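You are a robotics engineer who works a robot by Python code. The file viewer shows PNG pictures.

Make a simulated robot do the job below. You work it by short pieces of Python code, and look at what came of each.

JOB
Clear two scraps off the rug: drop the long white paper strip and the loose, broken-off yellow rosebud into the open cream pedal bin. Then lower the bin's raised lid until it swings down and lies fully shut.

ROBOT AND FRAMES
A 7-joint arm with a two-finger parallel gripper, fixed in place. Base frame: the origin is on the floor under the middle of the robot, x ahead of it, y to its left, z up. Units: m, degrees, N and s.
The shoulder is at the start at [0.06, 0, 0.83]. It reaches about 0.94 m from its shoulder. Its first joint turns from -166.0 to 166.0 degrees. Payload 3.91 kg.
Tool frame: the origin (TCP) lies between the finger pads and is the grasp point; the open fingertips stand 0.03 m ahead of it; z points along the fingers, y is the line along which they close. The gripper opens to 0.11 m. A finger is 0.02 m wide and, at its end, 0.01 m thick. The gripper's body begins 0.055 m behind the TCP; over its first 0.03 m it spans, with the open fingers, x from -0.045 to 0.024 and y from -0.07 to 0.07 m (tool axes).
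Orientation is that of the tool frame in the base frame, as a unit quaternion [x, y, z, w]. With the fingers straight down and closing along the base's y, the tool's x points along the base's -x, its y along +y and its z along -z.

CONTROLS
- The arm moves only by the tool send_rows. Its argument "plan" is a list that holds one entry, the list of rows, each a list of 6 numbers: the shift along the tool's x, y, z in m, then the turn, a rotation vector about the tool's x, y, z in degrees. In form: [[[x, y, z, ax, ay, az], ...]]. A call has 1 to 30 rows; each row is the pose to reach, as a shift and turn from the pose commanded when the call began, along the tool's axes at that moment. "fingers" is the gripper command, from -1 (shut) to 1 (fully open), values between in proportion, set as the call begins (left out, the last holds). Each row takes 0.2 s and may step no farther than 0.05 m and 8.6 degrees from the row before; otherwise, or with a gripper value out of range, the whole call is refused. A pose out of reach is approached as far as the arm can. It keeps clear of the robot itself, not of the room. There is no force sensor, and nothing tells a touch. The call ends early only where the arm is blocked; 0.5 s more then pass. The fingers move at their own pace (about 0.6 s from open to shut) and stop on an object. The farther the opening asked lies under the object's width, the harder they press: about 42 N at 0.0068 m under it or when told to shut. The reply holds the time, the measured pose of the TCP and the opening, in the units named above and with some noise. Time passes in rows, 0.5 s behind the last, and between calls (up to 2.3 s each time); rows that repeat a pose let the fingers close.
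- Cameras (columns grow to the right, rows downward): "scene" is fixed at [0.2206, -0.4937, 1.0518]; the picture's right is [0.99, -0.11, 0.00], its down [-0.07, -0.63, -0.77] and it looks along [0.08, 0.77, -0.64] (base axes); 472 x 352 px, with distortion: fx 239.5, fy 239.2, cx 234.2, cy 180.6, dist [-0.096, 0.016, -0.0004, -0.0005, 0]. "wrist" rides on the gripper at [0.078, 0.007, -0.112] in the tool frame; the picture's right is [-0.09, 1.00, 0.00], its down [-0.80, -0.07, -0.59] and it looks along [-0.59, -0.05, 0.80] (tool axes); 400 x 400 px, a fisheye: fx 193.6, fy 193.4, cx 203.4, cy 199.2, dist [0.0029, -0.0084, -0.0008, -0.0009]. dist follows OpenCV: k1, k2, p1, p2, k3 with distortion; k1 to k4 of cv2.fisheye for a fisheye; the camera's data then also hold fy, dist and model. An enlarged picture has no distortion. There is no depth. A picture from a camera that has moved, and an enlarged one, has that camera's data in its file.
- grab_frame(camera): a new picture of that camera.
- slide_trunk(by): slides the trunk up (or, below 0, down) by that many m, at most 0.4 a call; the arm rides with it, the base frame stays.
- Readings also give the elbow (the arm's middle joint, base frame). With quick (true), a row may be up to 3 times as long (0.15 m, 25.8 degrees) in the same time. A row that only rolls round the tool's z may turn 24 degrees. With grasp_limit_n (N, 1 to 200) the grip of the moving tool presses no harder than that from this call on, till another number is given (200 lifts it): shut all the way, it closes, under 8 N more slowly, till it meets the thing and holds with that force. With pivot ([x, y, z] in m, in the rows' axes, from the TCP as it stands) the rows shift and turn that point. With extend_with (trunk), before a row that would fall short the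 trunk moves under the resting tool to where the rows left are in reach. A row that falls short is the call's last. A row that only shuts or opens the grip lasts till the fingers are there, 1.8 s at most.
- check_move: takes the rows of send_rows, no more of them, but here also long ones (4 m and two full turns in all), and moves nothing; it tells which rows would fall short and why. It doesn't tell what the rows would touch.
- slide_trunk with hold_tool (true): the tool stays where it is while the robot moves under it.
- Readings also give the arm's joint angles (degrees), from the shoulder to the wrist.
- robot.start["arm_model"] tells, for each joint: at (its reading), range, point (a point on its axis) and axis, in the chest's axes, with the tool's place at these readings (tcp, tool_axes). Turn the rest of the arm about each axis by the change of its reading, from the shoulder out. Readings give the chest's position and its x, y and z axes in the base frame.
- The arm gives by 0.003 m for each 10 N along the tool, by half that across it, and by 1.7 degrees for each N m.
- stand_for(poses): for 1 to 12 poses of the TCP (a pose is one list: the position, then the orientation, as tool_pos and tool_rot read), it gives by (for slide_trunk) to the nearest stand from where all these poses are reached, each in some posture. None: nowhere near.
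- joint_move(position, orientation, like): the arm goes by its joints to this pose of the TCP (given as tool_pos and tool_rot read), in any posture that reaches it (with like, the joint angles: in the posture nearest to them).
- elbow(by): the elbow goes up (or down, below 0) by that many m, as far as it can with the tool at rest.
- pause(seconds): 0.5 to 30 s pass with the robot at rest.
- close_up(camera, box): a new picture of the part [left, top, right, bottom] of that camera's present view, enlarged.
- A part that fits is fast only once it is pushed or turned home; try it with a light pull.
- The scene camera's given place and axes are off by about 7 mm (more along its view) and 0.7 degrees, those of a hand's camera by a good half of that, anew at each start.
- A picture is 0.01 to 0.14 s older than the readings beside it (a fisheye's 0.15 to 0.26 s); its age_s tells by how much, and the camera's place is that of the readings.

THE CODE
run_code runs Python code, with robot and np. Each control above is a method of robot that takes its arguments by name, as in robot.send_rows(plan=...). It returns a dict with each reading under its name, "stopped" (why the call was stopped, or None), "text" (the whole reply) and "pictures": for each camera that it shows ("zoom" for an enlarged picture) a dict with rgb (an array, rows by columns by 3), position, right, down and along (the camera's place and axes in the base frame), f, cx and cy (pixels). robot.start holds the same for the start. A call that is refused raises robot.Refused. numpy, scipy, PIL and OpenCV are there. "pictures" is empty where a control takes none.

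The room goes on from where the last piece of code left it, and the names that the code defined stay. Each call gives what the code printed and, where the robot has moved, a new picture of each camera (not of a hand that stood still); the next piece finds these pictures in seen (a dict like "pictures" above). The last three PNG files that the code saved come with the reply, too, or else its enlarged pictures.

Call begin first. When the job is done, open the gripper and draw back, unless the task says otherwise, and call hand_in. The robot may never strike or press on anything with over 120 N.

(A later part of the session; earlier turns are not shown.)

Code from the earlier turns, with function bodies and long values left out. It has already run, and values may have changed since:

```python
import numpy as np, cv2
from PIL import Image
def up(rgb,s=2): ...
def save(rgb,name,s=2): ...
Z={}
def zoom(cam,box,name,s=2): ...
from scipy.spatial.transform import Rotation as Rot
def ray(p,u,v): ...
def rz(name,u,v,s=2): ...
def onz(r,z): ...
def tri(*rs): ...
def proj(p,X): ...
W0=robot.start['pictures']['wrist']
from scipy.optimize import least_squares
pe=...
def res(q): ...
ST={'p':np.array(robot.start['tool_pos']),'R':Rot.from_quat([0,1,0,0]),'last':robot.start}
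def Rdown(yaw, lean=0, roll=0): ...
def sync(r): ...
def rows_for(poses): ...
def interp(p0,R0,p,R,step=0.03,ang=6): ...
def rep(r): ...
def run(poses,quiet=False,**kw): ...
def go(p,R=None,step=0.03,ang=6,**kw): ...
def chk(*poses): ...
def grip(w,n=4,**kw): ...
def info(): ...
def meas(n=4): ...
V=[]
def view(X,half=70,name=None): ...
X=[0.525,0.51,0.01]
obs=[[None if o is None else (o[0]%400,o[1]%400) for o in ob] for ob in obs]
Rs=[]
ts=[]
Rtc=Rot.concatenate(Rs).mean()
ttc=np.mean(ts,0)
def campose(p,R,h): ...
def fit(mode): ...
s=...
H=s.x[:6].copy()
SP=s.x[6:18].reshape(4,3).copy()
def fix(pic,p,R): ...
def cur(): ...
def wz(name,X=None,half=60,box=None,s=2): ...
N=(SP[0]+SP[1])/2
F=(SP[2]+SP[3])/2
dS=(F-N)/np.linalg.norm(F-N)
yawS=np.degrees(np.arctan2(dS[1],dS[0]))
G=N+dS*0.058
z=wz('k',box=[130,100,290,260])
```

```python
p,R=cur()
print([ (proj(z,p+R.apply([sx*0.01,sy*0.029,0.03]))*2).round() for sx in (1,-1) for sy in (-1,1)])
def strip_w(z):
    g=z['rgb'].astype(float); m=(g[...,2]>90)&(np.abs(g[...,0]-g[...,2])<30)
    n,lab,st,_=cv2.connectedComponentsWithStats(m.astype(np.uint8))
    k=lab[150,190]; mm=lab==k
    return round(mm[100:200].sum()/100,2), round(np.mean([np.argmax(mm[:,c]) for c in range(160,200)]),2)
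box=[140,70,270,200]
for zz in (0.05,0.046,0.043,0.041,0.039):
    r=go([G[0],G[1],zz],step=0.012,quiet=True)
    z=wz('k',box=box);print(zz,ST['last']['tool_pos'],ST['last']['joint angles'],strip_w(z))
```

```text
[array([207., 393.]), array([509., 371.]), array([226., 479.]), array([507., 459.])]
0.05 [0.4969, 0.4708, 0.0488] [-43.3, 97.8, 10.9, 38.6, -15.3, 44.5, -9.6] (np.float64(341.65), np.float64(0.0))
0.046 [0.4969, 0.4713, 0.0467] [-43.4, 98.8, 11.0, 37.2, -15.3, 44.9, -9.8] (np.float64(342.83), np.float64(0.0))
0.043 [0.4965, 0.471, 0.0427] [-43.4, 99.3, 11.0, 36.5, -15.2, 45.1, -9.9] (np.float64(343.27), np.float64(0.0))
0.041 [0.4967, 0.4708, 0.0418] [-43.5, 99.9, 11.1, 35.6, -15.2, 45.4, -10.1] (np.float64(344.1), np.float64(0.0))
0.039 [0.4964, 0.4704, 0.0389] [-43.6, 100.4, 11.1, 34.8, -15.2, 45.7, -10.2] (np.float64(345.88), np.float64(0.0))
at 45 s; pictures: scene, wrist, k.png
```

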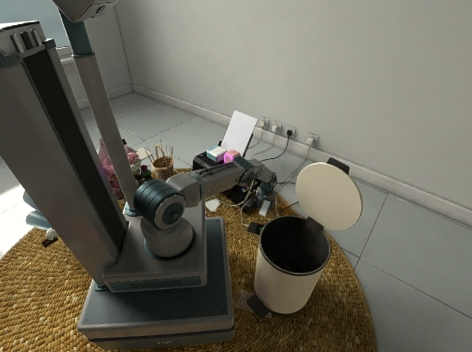

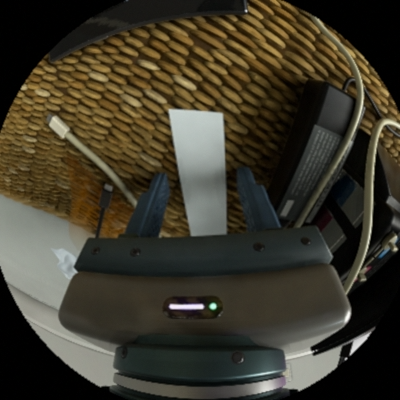

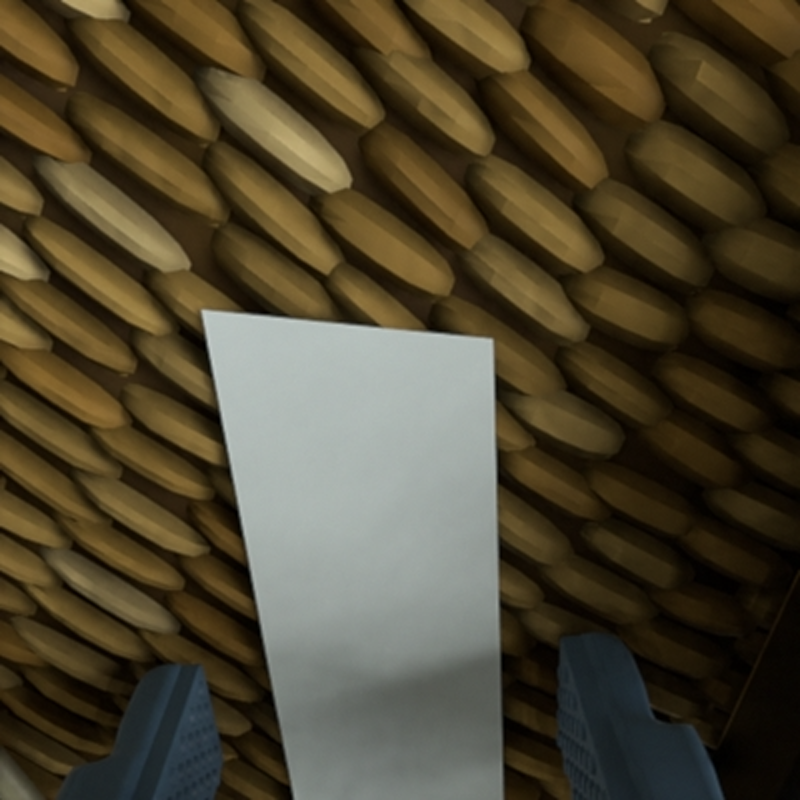

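```python
def homog(a,b,rows=(0,300)):
    ga=cv2.cvtColor(a['rgb'],cv2.COLOR_RGB2GRAY);gb=cv2.cvtColor(b['rgb'],cv2.COLOR_RGB2GRAY)
    m=np.zeros_like(ga);m[rows[0]+10:rows[1],10:-10]=255
    p0=cv2.goodFeaturesToTrack(ga,300,0.01,6,mask=m)
    p1,st,_=cv2.calcOpticalFlowPyrLK(ga,gb,p0,None,winSize=(21,21),maxLevel=3)
    return p0[st==1],p1[st==1]
def cam_motion(a,b,zp=0.008,rows=(0,300)):
    p0,p1=homog(a,b,rows)
    X=np.array([onz(ray(a,u,v),zp) for u,v in p0])
    Rc=Rot.from_matrix(np.array([a['right'],a['down'],a['along']]).T)
    def res(q):
        x=(Rot.from_rotvec(q[3:])*Rc).inv().apply(X-a['position']-q[:3])
        return np.r_[b['f']*x[:,0]/x[:,2]+b['cx']-p1[:,0],b['f']*x[:,1]/x[:,2]+b['cy']-p1[:,1]]
    s=least_squares(res,np.zeros(6),loss='soft_l1',f_scale=0.3,x_scale=0.001)
    q=s.x; tip=ST['p']+ST['R'].apply([0,0,0.03])
    dt=q[:3]+np.cross(q[3:],tip-a['position'])
    return (dt*1000).round(2),np.degrees(q[3:]).round(2)
z0=Z['k']
for zz in (0.038,0.037,0.036,0.035):
    r=go([G[0],G[1],zz],step=0.012,quiet=True)
    z=wz('k',box=box);print(zz,ST['last']['tool_pos'],ST['last']['joint angles'],cam_motion(z0,z))
```

```text
0.038 [0.4964, 0.471, 0.0368] [-43.6, 100.7, 11.2, 34.4, -15.3, 45.8, -10.7] (array([ 0.22, -0.02, -0.86]), array([0.04, 0.01, 0.51]))
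0.037 [0.4964, 0.4711, 0.0367] [-43.7, 100.8, 11.1, 34.2, -15.3, 45.9, -10.5] (array([ 0.3 , -0.01, -1.05]), array([-0.16, -0.14,  0.43]))
0.036 [0.4964, 0.4711, 0.0367] [-43.7, 100.7, 11.1, 34.2, -15.3, 45.9, -10.5] (array([ 0.31, -0.02, -1.14]), array([-0.25, -0.18,  0.41]))
0.035 [0.4964, 0.4711, 0.0367] [-43.7, 100.9, 11.1, 33.9, -15.3, 46.1, -10.6] (array([ 0.32, -0.02, -1.06]), array([-0.21, -0.12,  0.42]))
at 49 s; pictures: scene, wrist, k.png
```

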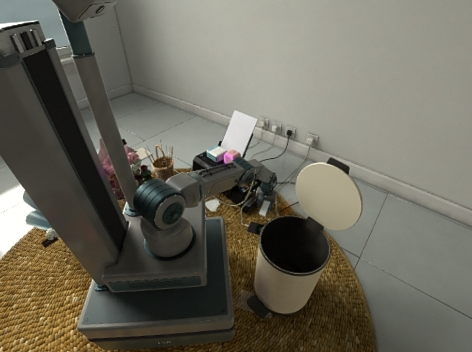

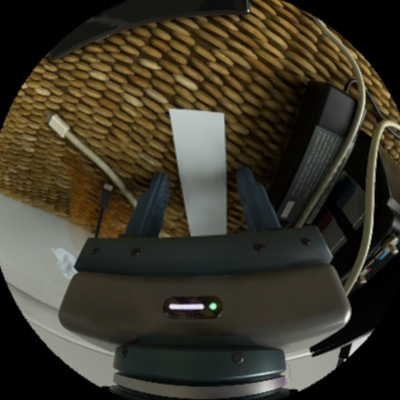

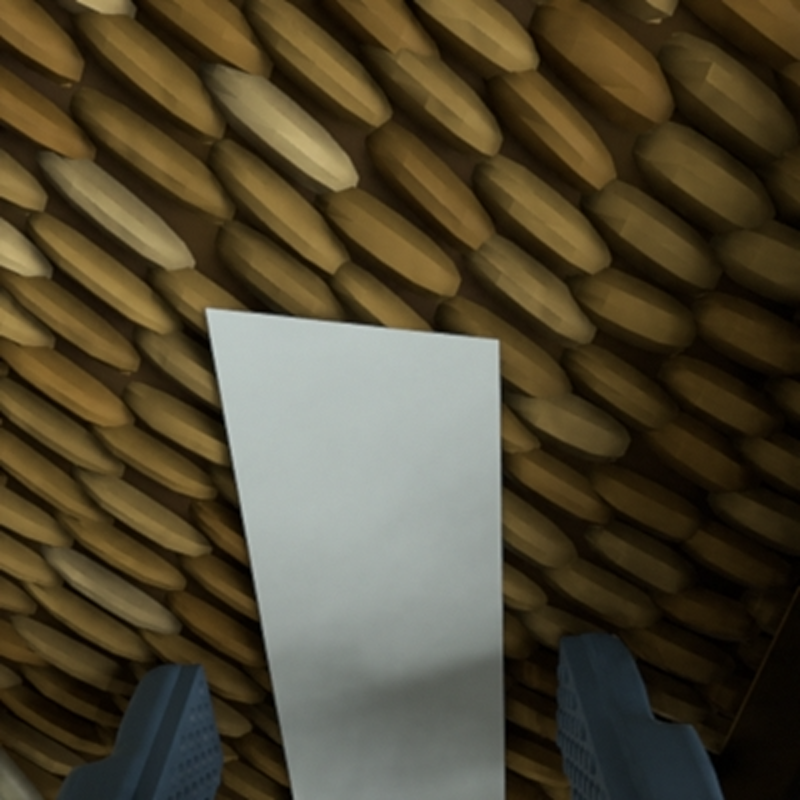

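```python
go([G[0],G[1],0.0368],quiet=True)
r=grip(0,n=8,grasp_limit_n=7)
z=wz('k',box=[130,90,280,240]);print(ST['last']['gripper_width'])
```

```text
t 54.2 pos [0.4967 0.4711 0.0367] err [ 0.0007 -0.     -0.0001] rerr [0.   0.   0.33] w 0.002 stop None
0.002
at 55 s; pictures: scene, wrist, k.png
```

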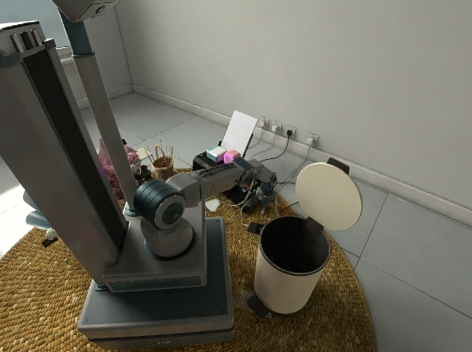

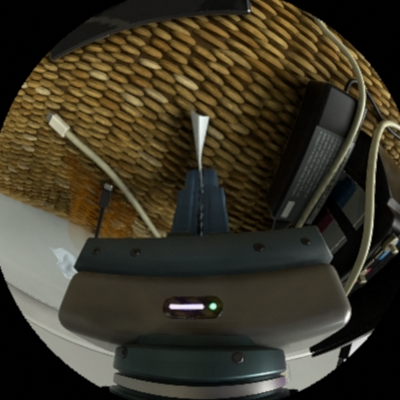

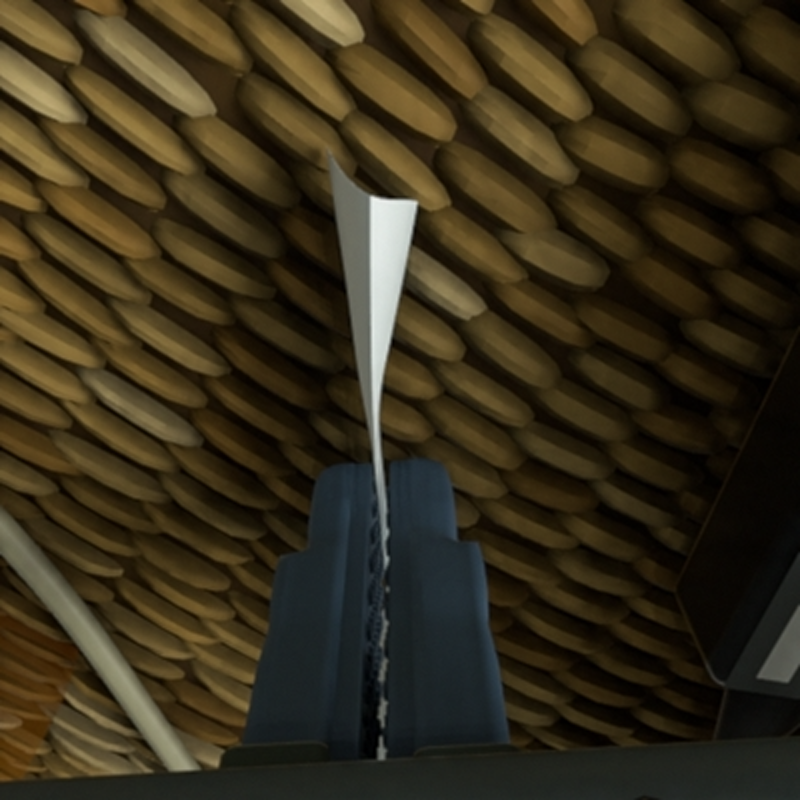

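```python
go([G[0],G[1],0.06],step=0.006,grasp_limit_n=15)
go([G[0],G[1]-0.01,0.2],step=0.02)
z=wz('k',box=[130,90,280,240]);print(ST['last']['gripper_width'])
zoom('scene',[220,140,320,230],'l')
```

```text
t 56.0 pos [0.4966 0.4693 0.0598] err [ 0.0006 -0.0018 -0.0002] rerr [0.   0.   0.33] w 0.0018 stop None
t 58.0 pos [0.4969 0.4605 0.1998] err [ 0.0009 -0.0006 -0.0002] rerr [0.   0.   0.33] w 0.0018 stop None
0.0018
l 3.83 times; it has an f, cx and cy of its own (351, 472, 3)
at 59 s; pictures: scene, wrist, k.png, l.png
```

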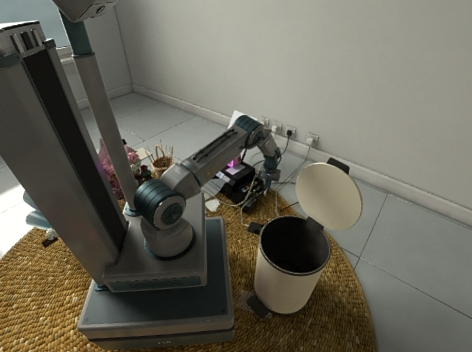

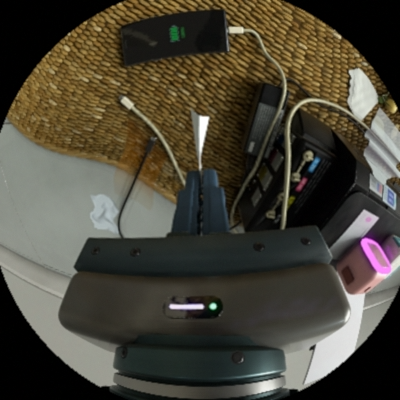

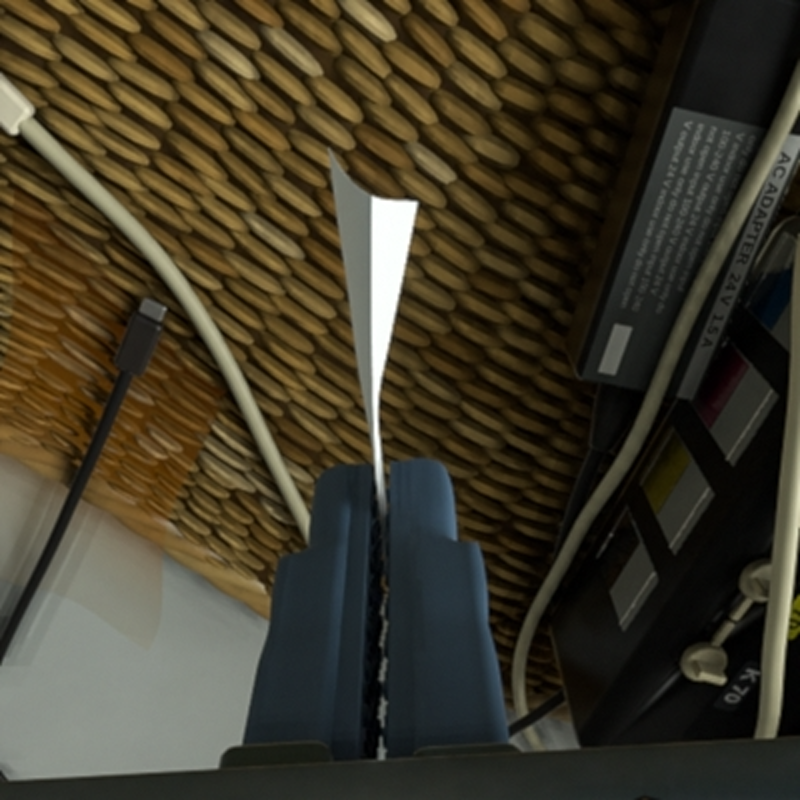

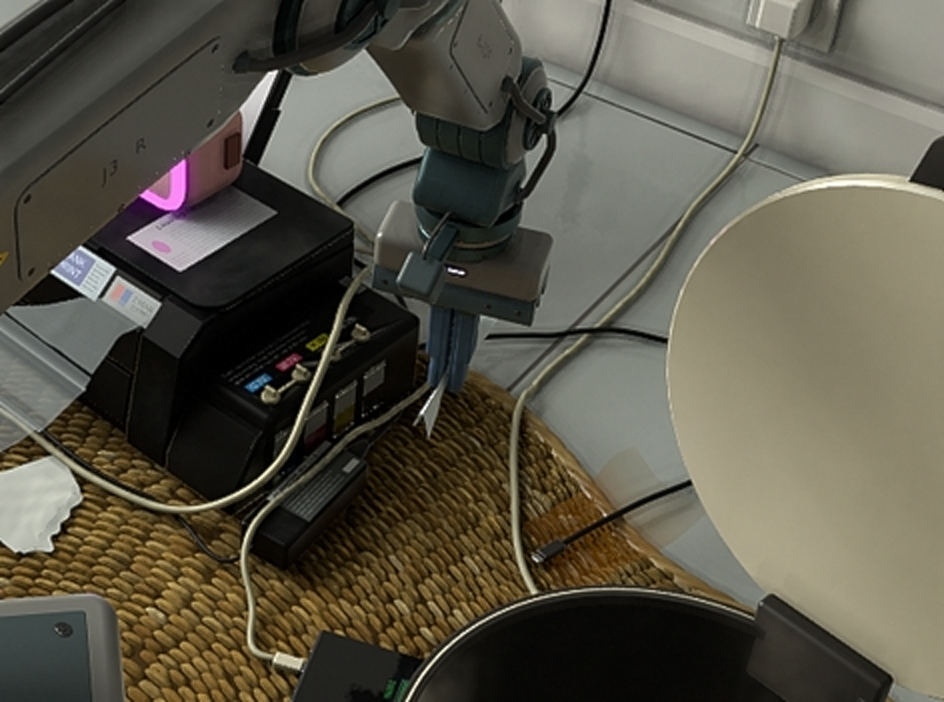

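```python
go([0.46,0.42,0.32],step=0.02)
R=ST['R'];r=robot.slide_trunk(by=0.2);sync(r);ST['R']=R
chk(([0.36,0.22,0.56],Rdown(126)),([0.42,0.0,0.56],Rdown(126)),([0.49,-0.03,0.52],Rdown(126,-45)),([0.49,-0.03,0.365],Rdown(126,-45)))
go([0.36,0.22,0.56],Rdown(126),step=0.025);info()
go([0.42,-0.03,0.56],Rdown(126),step=0.025);info()
z=wz('n',box=[70,10,330,270])
zoom('scene',[235,100,385,320],'l')
```

```text
t 61.4 pos [0.4601 0.4181 0.3202] err [ 0.0001 -0.0019  0.0002] rerr [-0.16  0.04  0.07] w 0.0018 stop None
every row is in reach
t 67.3 pos [0.3619 0.221  0.5609] err [0.0019 0.001  0.0009] rerr [ 0.21  0.15 -0.1 ] w 0.0018 stop None
{'joint angles': [-12.0, 31.7, 27.9, 130.8, -35.5, 24.9, -56.7], 'elbow': [0.2792, 0.0613, 1.0633], 'trunk travel left (down, up)': [-0.205, 0.405]}
t 69.9 pos [ 0.4208 -0.0323  0.5611] err [ 0.0008 -0.0023  0.0011] rerr [ 0.05  0.36 -0.26] w 0.0018 stop None
{'joint angles': [31.1, 31.2, 29.6, 132.8, -38.2, 24.3, -95.3], 'elbow': [0.2631, -0.0993, 1.0657], 'trunk travel left (down, up)': [-0.205, 0.405]}
l 1.49 times; it has an f, cx and cy of its own (351, 472, 3)
at 71 s; pictures: scene, wrist, n.png, l.png
```

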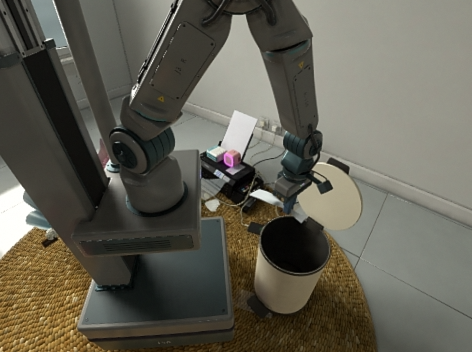

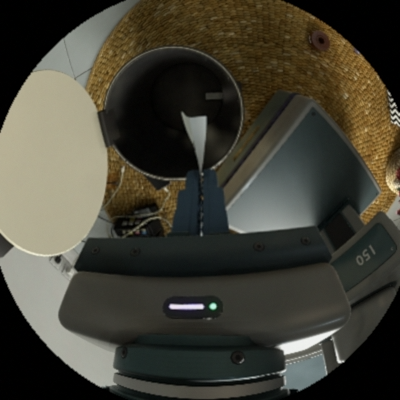

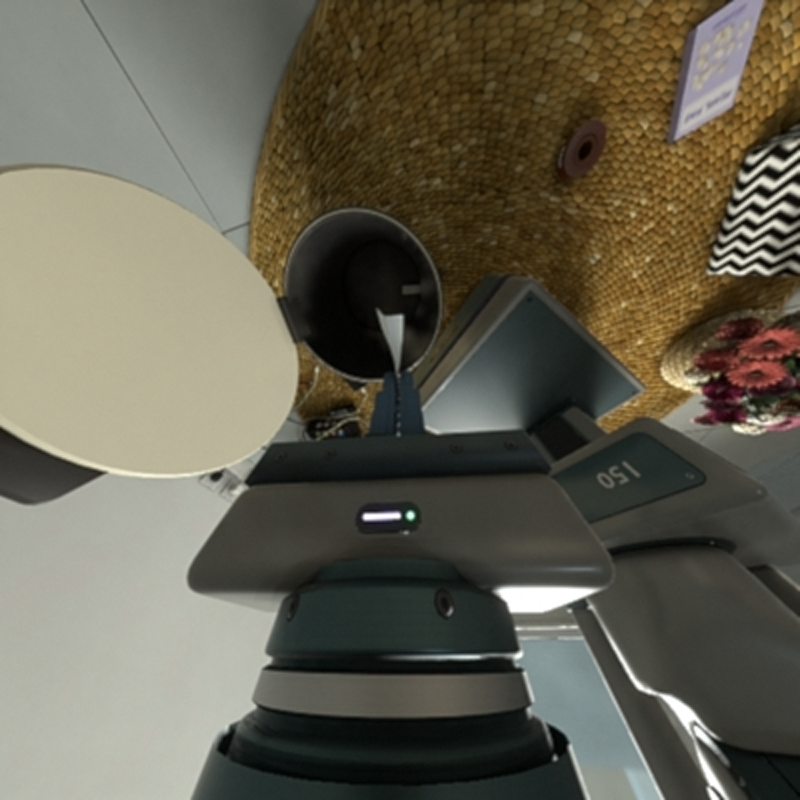

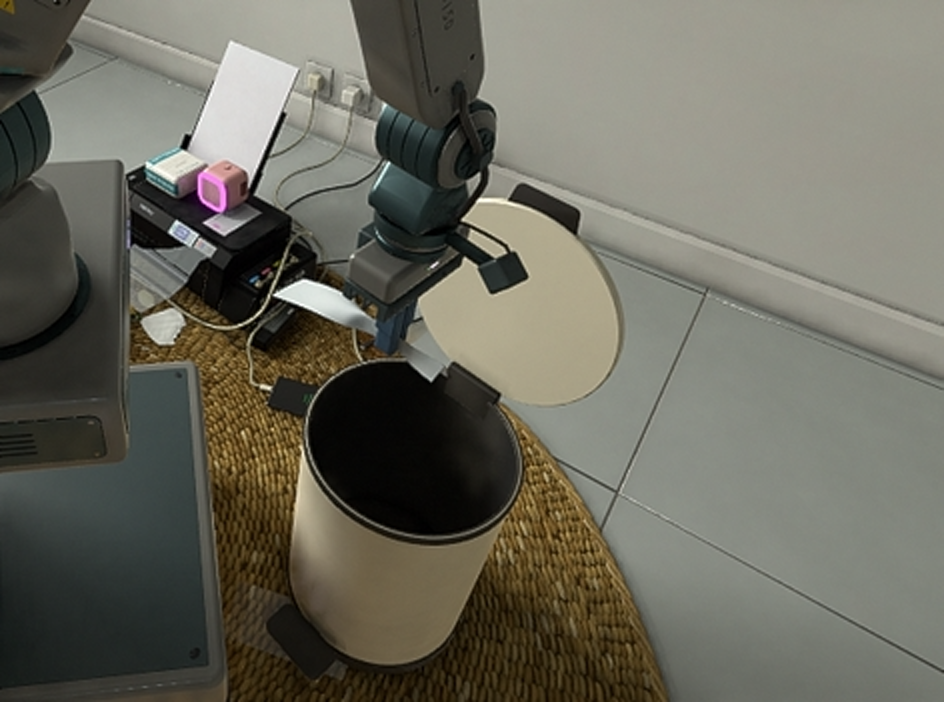

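```python
Z['e']=fix(Z['e'],np.array(robot.start['tool_pos']),Rot.from_quat([0,1,0,0]))
pn=[(355,209),(310,226),(287,270),(315,362),(355,380),(420,362),(441,305),(428,255),(395,220)]
def res(q):
    out=[]
    for n,ps in (('n',pn),('e',pe)):
        for u,v in ps:
            X=onz(rz(n,u,v),q[2]); out.append(np.hypot(X[0]-q[0],X[1]-q[1])-q[3])
    return out
sb=least_squares(res,[0.45,0,0.35,0.12]);print(sb.x,np.abs(sb.fun).max())
B=sb.x.copy()
print('hingeL',tri(rz('n',298,342),rz('e',494,492)),'R',tri(rz('n',281,298),rz('e',430,552)))
h=np.array([np.cos(np.radians(126)),np.sin(np.radians(126)),0]);n_=np.array([np.cos(np.radians(36)),np.sin(np.radians(36)),0])
T=np.array([B[0],B[1],0])-0.015*h-0.01*n_
print(T)
go(T+[0,0,0.52],Rdown(126,-42),step=0.02,ang=4);info()
z=wz('n',box=[100,60,300,260])
zoom('scene',[235,100,385,320],'l')
```

```text
[ 0.4764 -0.0155  0.362   0.1185] 0.004008751912460556
hingeL (array([0.5554, 0.0778, 0.3614]), [0.0001, 0.0001]) R (array([0.5948, 0.025 , 0.3576]), [0.0009, 0.0009])
[ 0.4771 -0.0335  0.    ]
t 73.7 pos [ 0.4785 -0.0341  0.5214] err [ 0.0014 -0.0006  0.0014] rerr [-0.17 -0.04 -0.09] w 0.0018 stop None
{'joint angles': [-26.6, 44.3, -15.0, 133.4, -110.7, 31.2, 1.0], 'elbow': [0.3248, 0.1224, 1.0074], 'trunk travel left (down, up)': [-0.205, 0.405]}
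l 1.49 times; it has an f, cx and cy of its own (351, 472, 3)
at 75 s; pictures: scene, wrist, n.png, l.png
```

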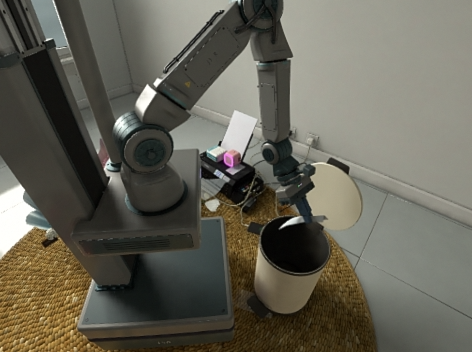

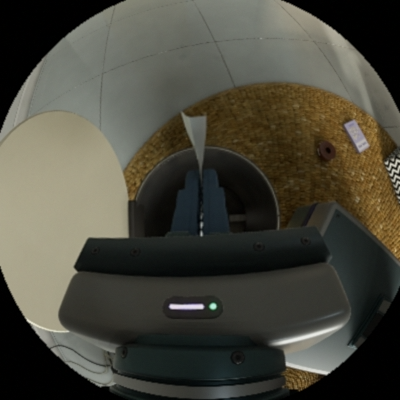

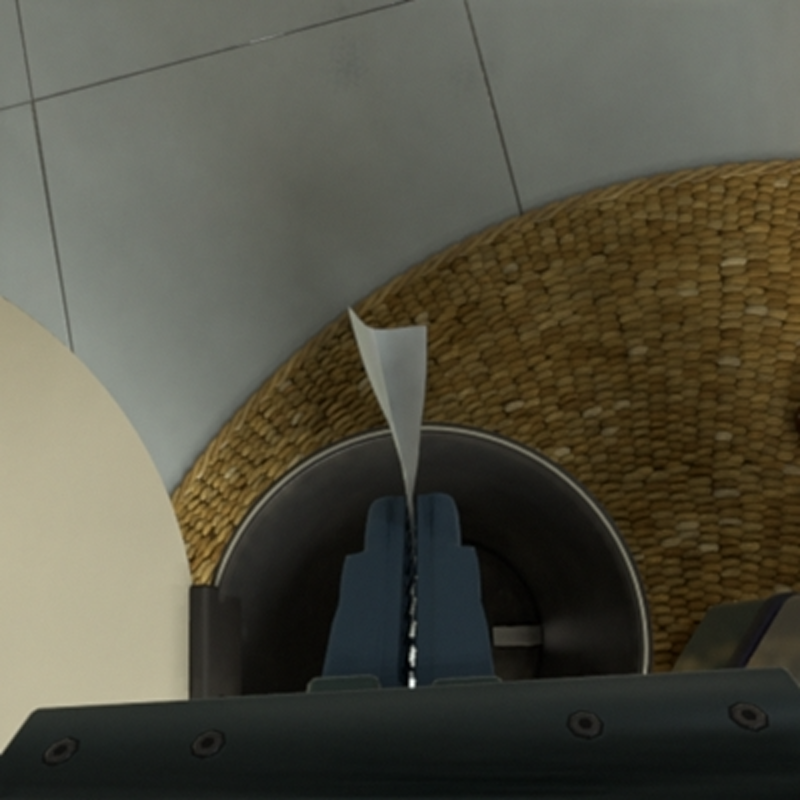

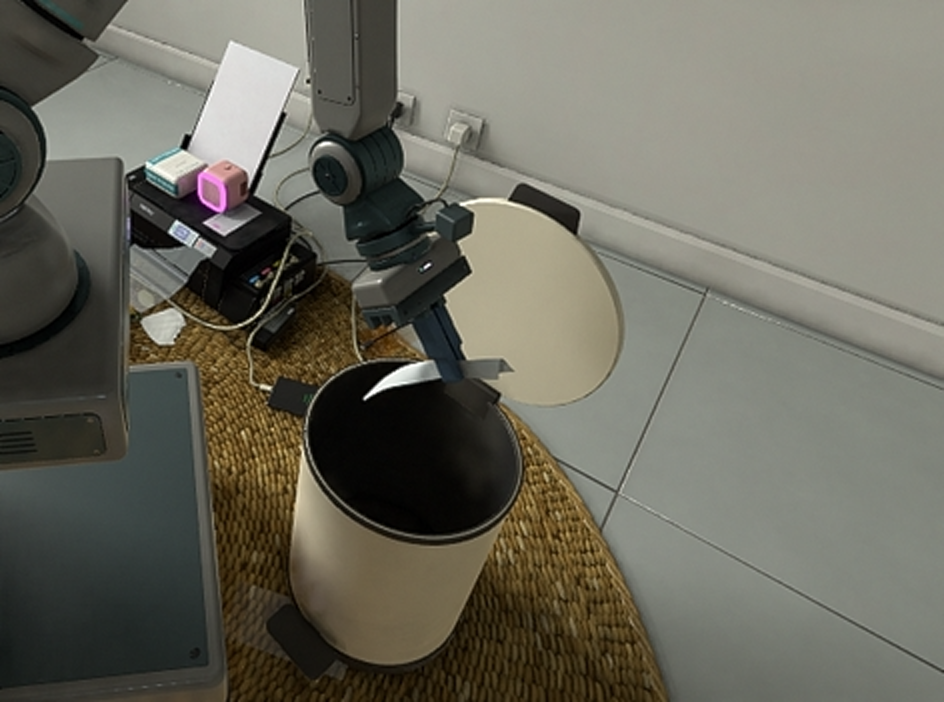

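```python
go(T+[0,0,0.43],step=0.015);info()
zoom('scene',[245,150,365,290],'l0')
go(T+[0,0,0.385],step=0.015);info()
z=wz('n',box=[100,60,300,260])
zoom('scene',[245,150,365,290],'l')
```

```text
t 76.1 pos [ 0.4784 -0.034   0.4304] err [ 0.0013 -0.0005  0.0004] rerr [ 0.02 -0.13 -0.02] w 0.002 stop None
{'joint angles': [-22.8, 59.0, -10.3, 127.4, -120.1, 36.5, 14.4], 'elbow': [0.3804, 0.1289, 0.9231], 'trunk travel left (down, up)': [-0.205, 0.405]}
l0 2.39 times; it has an f, cx and cy of its own (351, 472, 3)
t 77.3 pos [ 0.4765 -0.0334  0.3856] err [-0.0006  0.0001  0.0006] rerr [ 0.03  0.03 -0.12] w 0.002 stop None
{'joint angles': [-21.4, 66.1, -8.4, 123.4, -122.3, 39.0, 17.9], 'elbow': [0.3995, 0.1289, 0.8789], 'trunk travel left (down, up)': [-0.205, 0.405]}
l 2.39 times; it has an f, cx and cy of its own (351, 472, 3)
at 78 s; pictures: scene, wrist, l0.png, n.png, l.png
```

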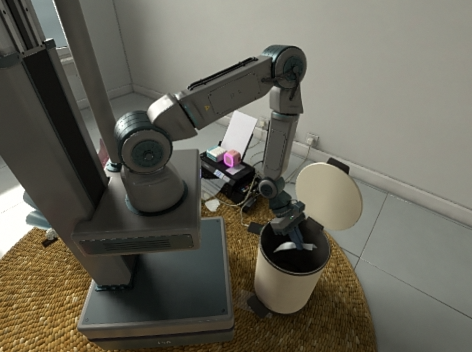

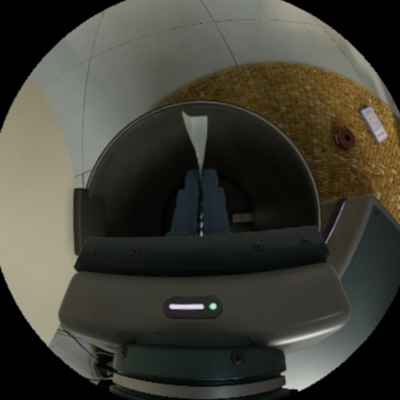

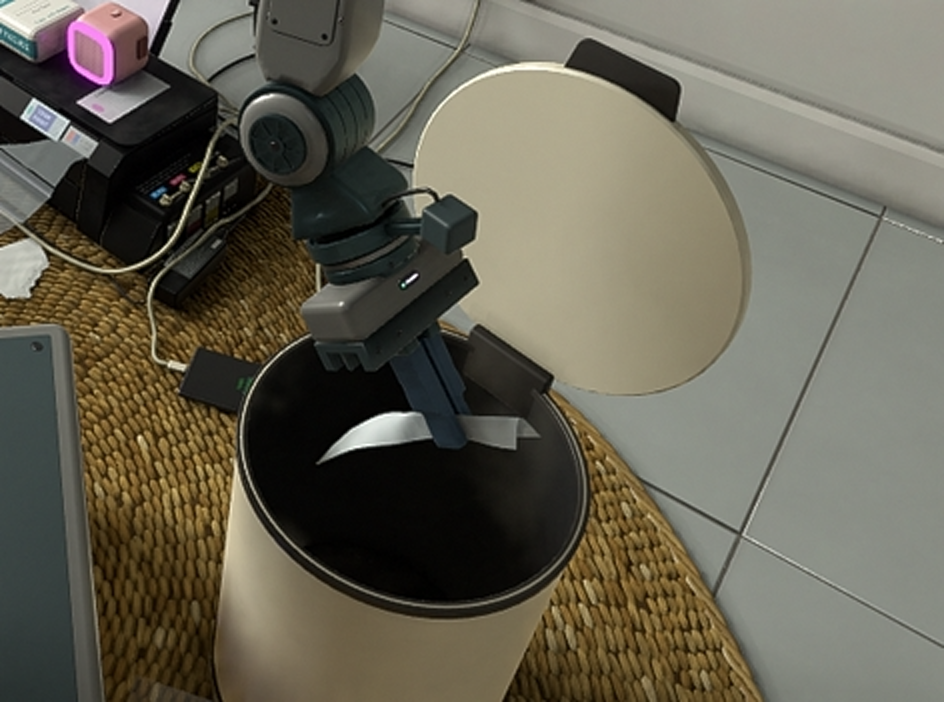

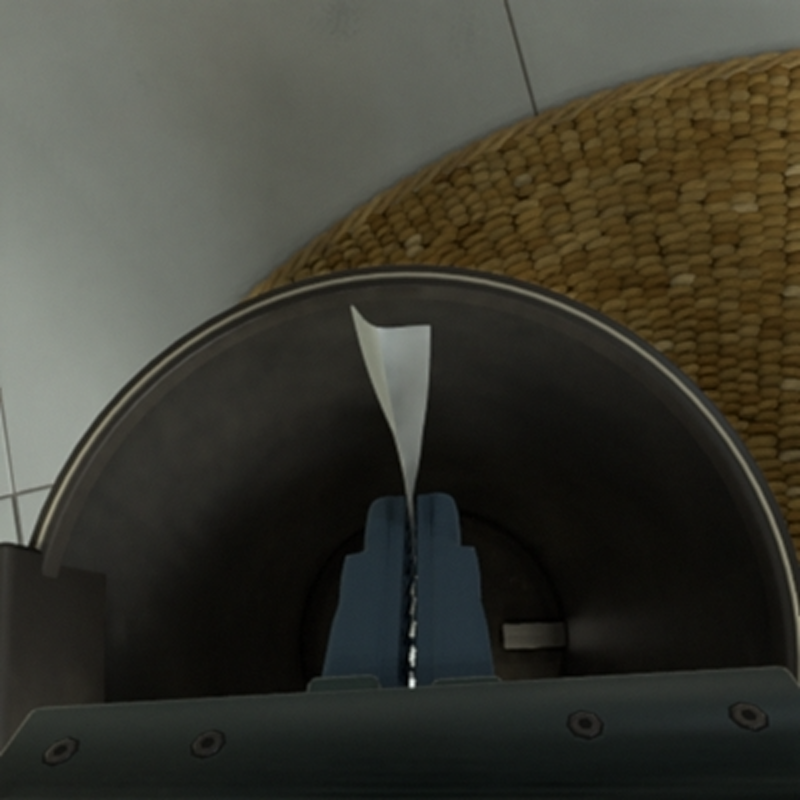

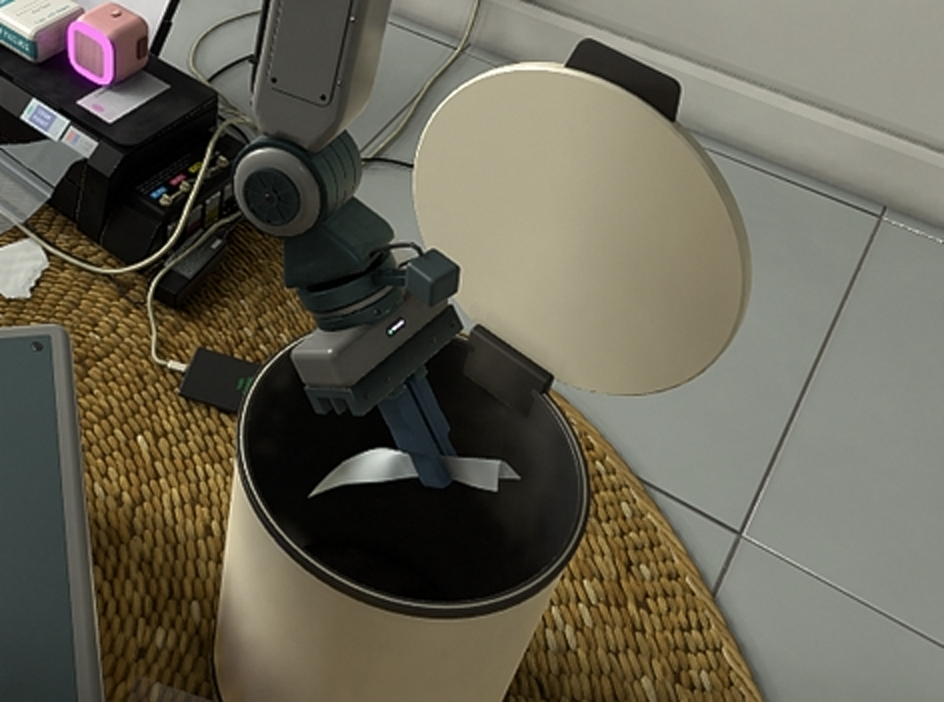

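```python
go(T+[0,0,0.375],step=0.015)
grip(0.075,n=8)
z=wz('n',box=[100,60,300,260])
zoom('scene',[245,150,365,290],'l')
```

```text
t 80.7 pos [ 0.4766 -0.0337  0.3777] err [-0.0005 -0.0002  0.0027] rerr [-0.07 -0.08 -0.05] w 0.002 stop None
t 82.9 pos [ 0.4767 -0.0335  0.3775] err [-0.0004  0.      0.0025] rerr [ 0.03  0.03 -0.12] w 0.0746 stop None
l 2.39 times; it has an f, cx and cy of its own (351, 472, 3)
at 83 s; pictures: scene, wrist, n.png, l.png
```

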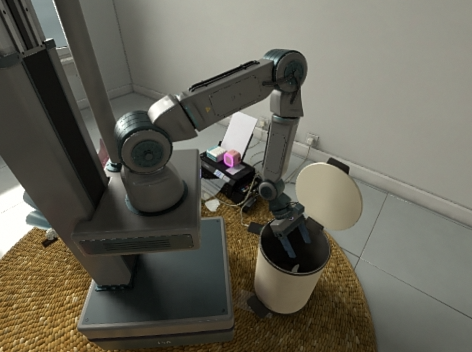

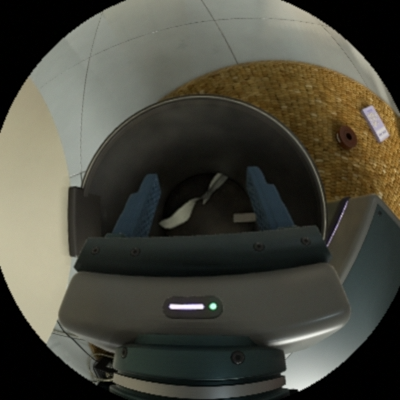

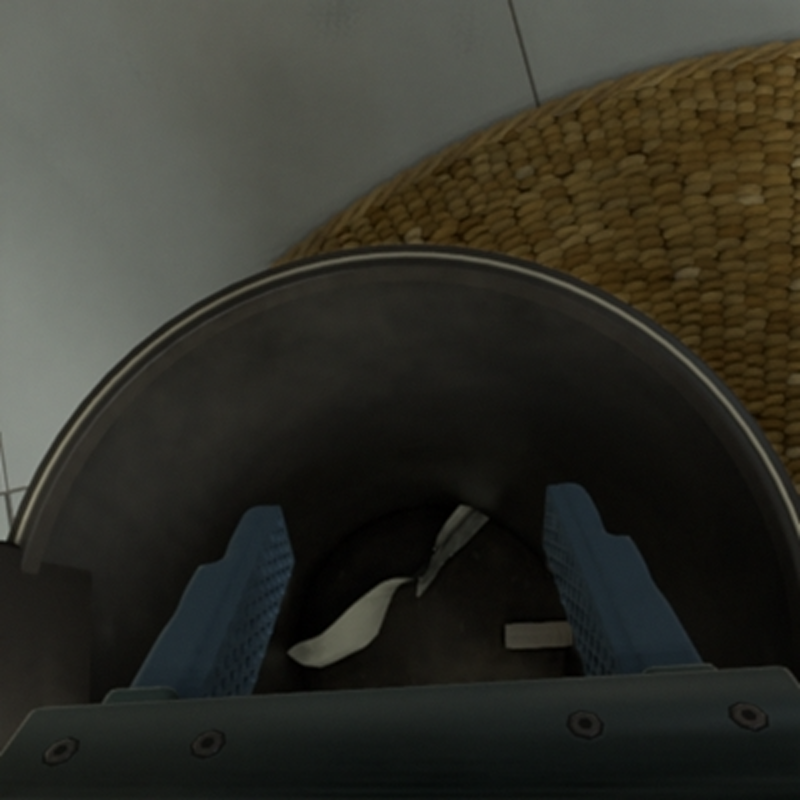

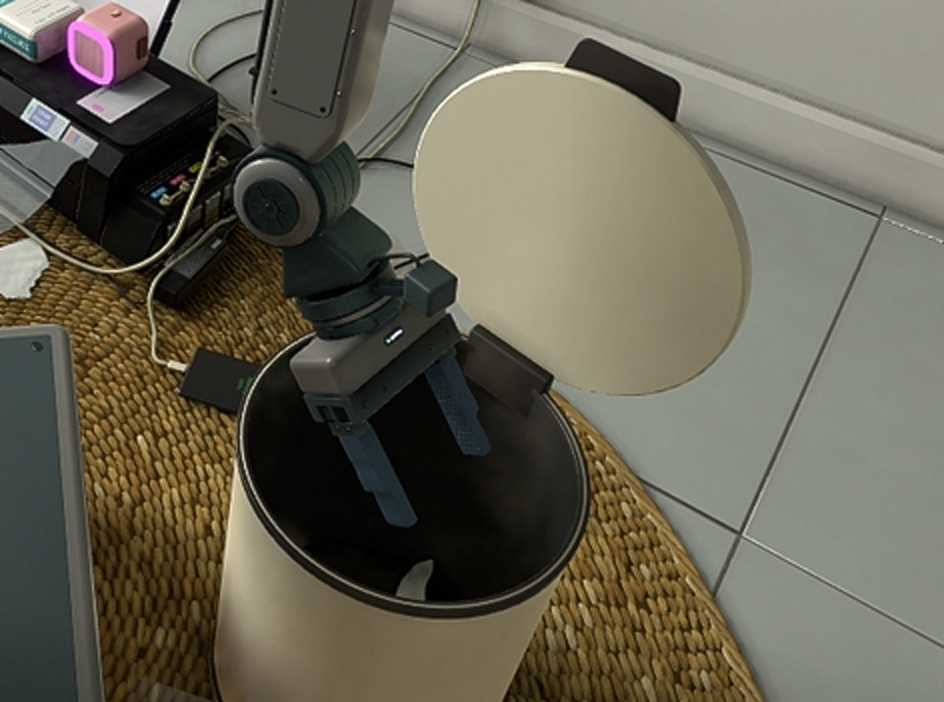

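```python
go(T+[0,0,0.50],step=0.02)
go([0.42,0.0,0.57],Rdown(110,0),step=0.025,ang=5);info()
go([0.36,0.25,0.6],Rdown(100,0),step=0.03)
go([0.16,0.48,0.6],Rdown(90,0),step=0.03);info()
R=ST['R'];r=robot.slide_trunk(by=-0.2);sync(r);ST['R']=R
z=wz('o',X=[0.13,0.56,0.02],half=60)
```

```text
t 85.3 pos [ 0.4767 -0.0341  0.4999] err [-0.0004 -0.0006 -0.0001] rerr [ 0.03  0.03 -0.12] w 0.0746 stop None
t 87.7 pos [ 0.4205 -0.0007  0.5714] err [ 0.0005 -0.0007  0.0014] rerr [-0.03  0.16 -0.05] w 0.0746 stop None
{'joint angles': [23.8, 29.3, 27.1, 133.1, -33.2, 24.1, -78.8], 'elbow': [0.2622, -0.0717, 1.0759], 'trunk travel left (down, up)': [-0.205, 0.405]}
t 90.0 pos [0.3617 0.252  0.6007] err [0.0017 0.002  0.0007] rerr [-0.06 -0.25  0.14] w 0.0746 stop None
t 92.7 pos [0.1616 0.4795 0.6008] err [ 0.0016 -0.0005  0.0008] rerr [ 0.08 -0.24  0.16] w 0.0746 stop None
{'joint angles': [-59.2, 36.8, 24.6, 108.1, -23.3, 39.9, 7.5], 'elbow': [0.1777, 0.2275, 1.042], 'trunk travel left (down, up)': [-0.205, 0.405]}
at 96 s; pictures: scene, wrist, o.png
```

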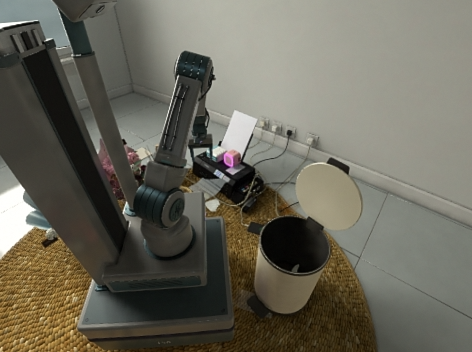

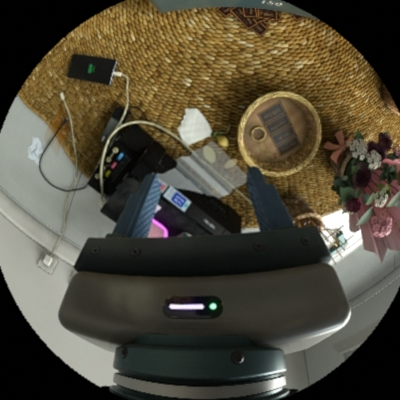

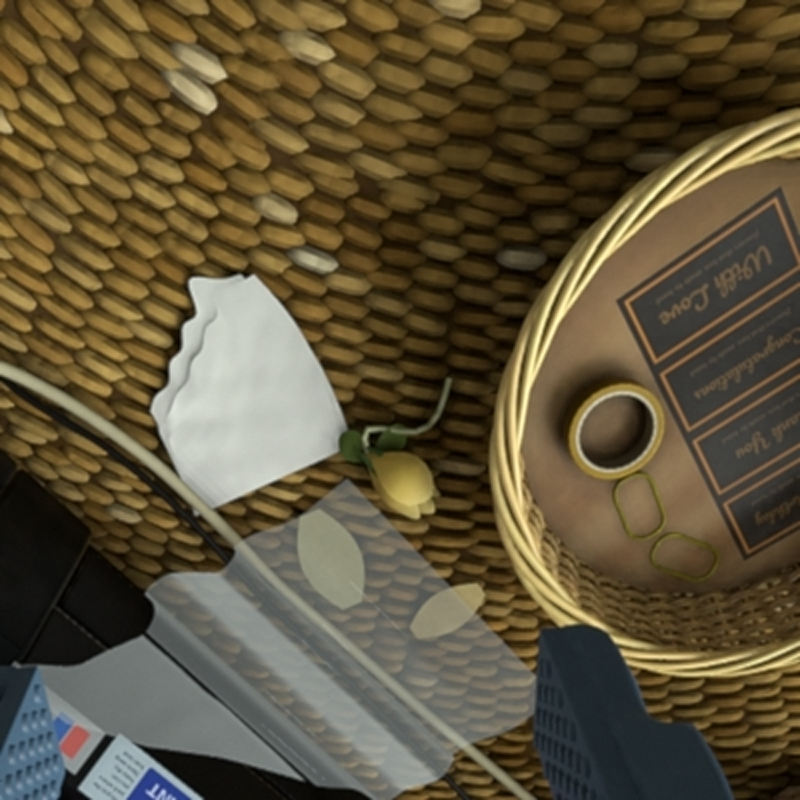

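```python
go([0.10,0.50,0.24],Rdown(75,0),step=0.025);info()
z=wz('p',X=[0.125,0.56,0.02],half=50)
Fp=fix(robot.grab_frame(camera='wrist')['pictures']['wrist'],*cur());Z['Fp']=Fp;save(Fp['rgb'],'Fp.png')
go([0.17,0.52,0.24],Rdown(135,0),step=0.025);info()
z=wz('q',X=[0.125,0.56,0.02],half=50)
```

```text
t 98.1 pos [0.0988 0.5011 0.2389] err [-0.0012  0.0011 -0.0011] rerr [-0.25 -0.05  0.21] w 0.0746 stop None
{'joint angles': [-76.5, 56.1, 11.8, 102.3, -24.7, 24.2, 30.6], 'elbow': [0.1305, 0.3279, 0.7428], 'trunk travel left (down, up)': [-0.005, 0.605]}
t 101.1 pos [0.169  0.5208 0.2405] err [-0.001   0.0008  0.0005] rerr [-0.19 -0.17 -0.18] w 0.0746 stop None
{'joint angles': [-59.3, 61.2, 26.2, 95.8, -44.1, 34.0, -23.3], 'elbow': [0.223, 0.3089, 0.7119], 'trunk travel left (down, up)': [-0.005, 0.605]}
at 102 s; pictures: scene, wrist, p.png, Fp.png, q.png
```

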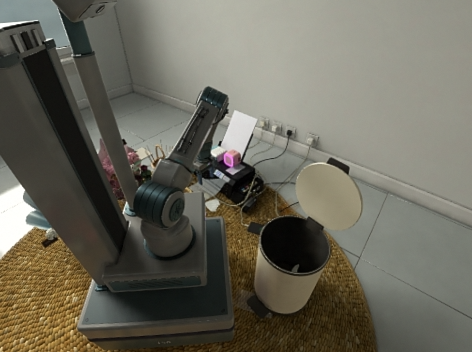

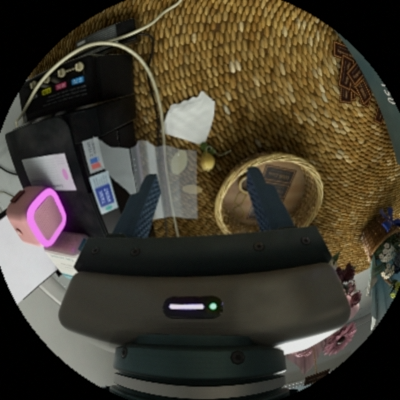

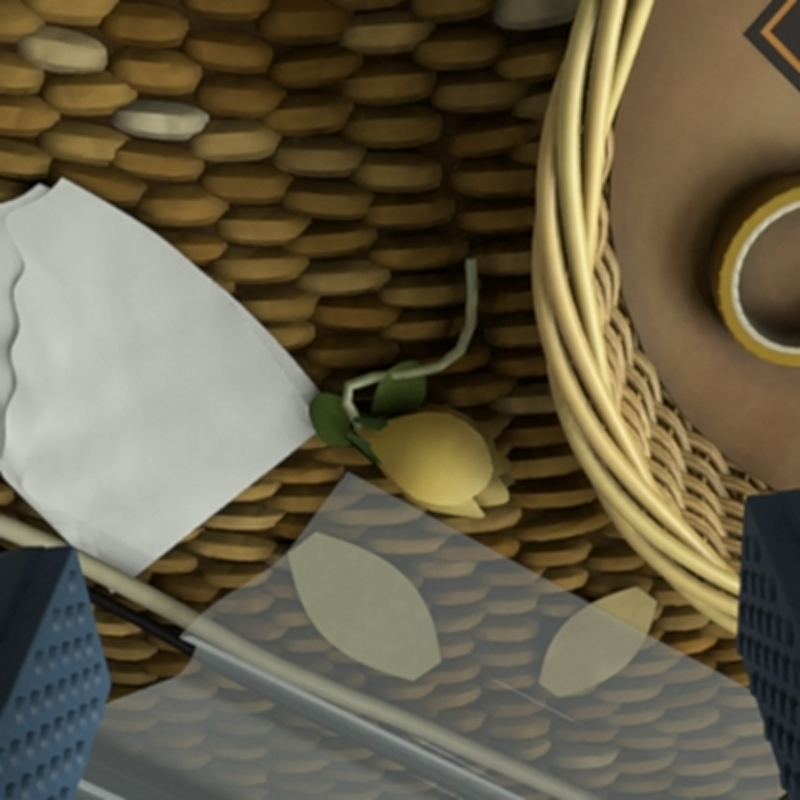

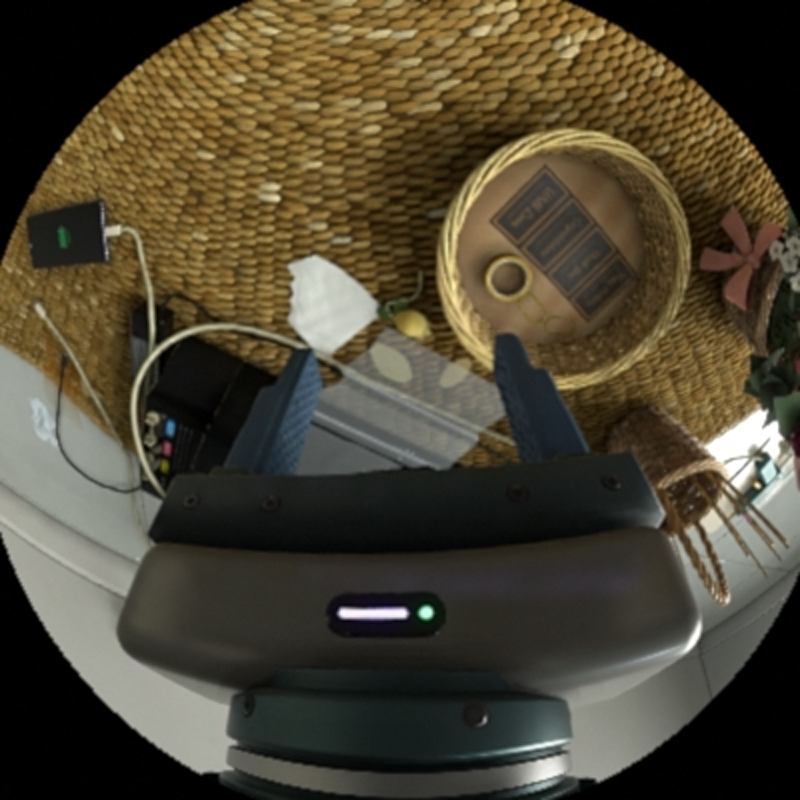

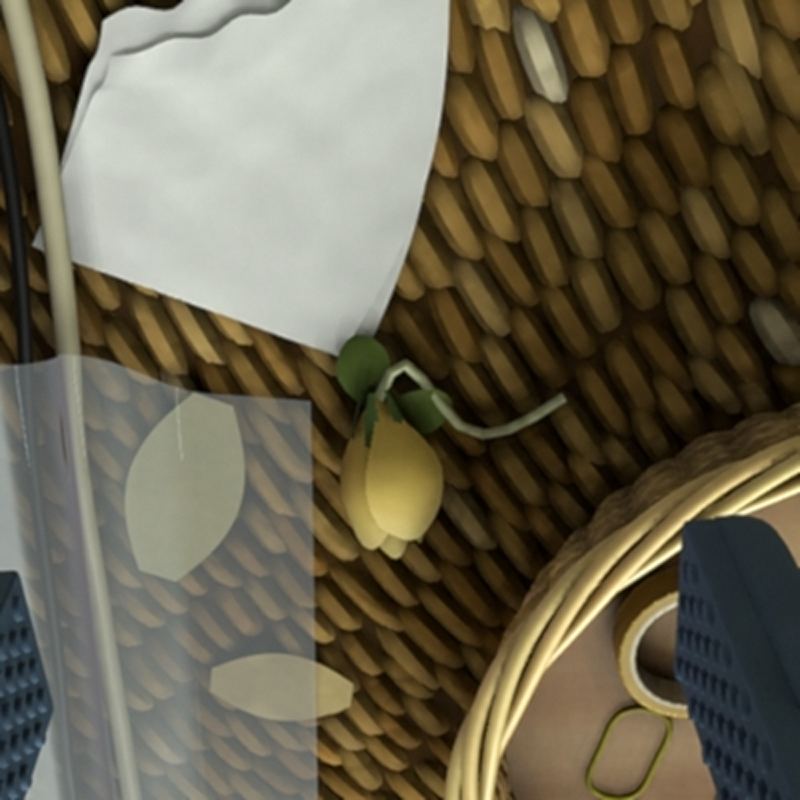

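```python
print('bud c',tri(rz('o',402,480),rz('p',437,458),rz('q',392,482)))
print('bud base',tri(rz('o',370,450),rz('p',356,424),rz('q',381,400)))
print('bud tip',tri(rz('o',428,512),rz('p',500,500),rz('q',393,552)))
print('stem end',tri(rz('o',449,379),rz('p',471,260),rz('q',565,400)))
print('stem knee',tri(rz('o',366,431),rz('p',349,386),rz('q',403,365)))
print('film corner',tri(rz('o',348,479),rz('p',348,472),rz('q',310,402)))
print('tissue corner',tri(rz('o',200,514),rz('q',34,245)))
print('leaf',tri(rz('o',352,446),rz('p',330,420),rz('q',362,368)))
print('film edge',onz(rz('q',317,790),0.01),onz(rz('p',740,685),0.01))
Z['Fq']=fix(seen['wrist'],*cur())
pts={'o':[(780,115),(660,180),(570,270),(515,370),(494,460),(505,550),(545,615)],'p':[(580,10),(545,130),(534,270),(555,410),(620,540),(720,630)],'q':[(790,440),(680,490),(590,555),(510,640),(455,750)]}
def res(q):
    out=[]
    for n,ps in pts.items():
        for u,v in ps:
            X=onz(rz(n,u,v),q[2]); out.append(np.hypot(X[0]-q[0],X[1]-q[1])-q[3])
    return out
sk=least_squares(res,[-0.05,0.55,0.08,0.12]);print('basket',sk.x,np.abs(sk.fun).max())
```

```text
bud c (array([0.1198, 0.5678, 0.0224]), [0.0009, 0.0003, 0.0011])
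bud base (array([0.1354, 0.5529, 0.0214]), [0.0013, 0.0008, 0.0015])
bud tip (array([0.108 , 0.5821, 0.0267]), [0.0004, 0.0002, 0.0003])
stem end (array([0.0966, 0.5269, 0.0098]), [0.0006, 0.0001, 0.0006])
stem knee (array([0.1355, 0.5457, 0.0136]), [0.0003, 0.0003, 0.0006])
film corner (array([0.1456, 0.5701, 0.0075]), [0.0007, 0.0002, 0.0007])
tissue corner (array([ 0.2216,  0.5873, -0.0072]), [0.0009, 0.0009])
leaf (array([0.1429, 0.5521, 0.0149]), [0.0007, 0.0004, 0.001])
film edge [0.0661 0.6666 0.01  ] [0.0617 0.6713 0.01  ]
basket [-0.0318  0.5484  0.063   0.1166] 0.0027215543062466957
at 102 s; pictures: none, as the robot has not moved
```

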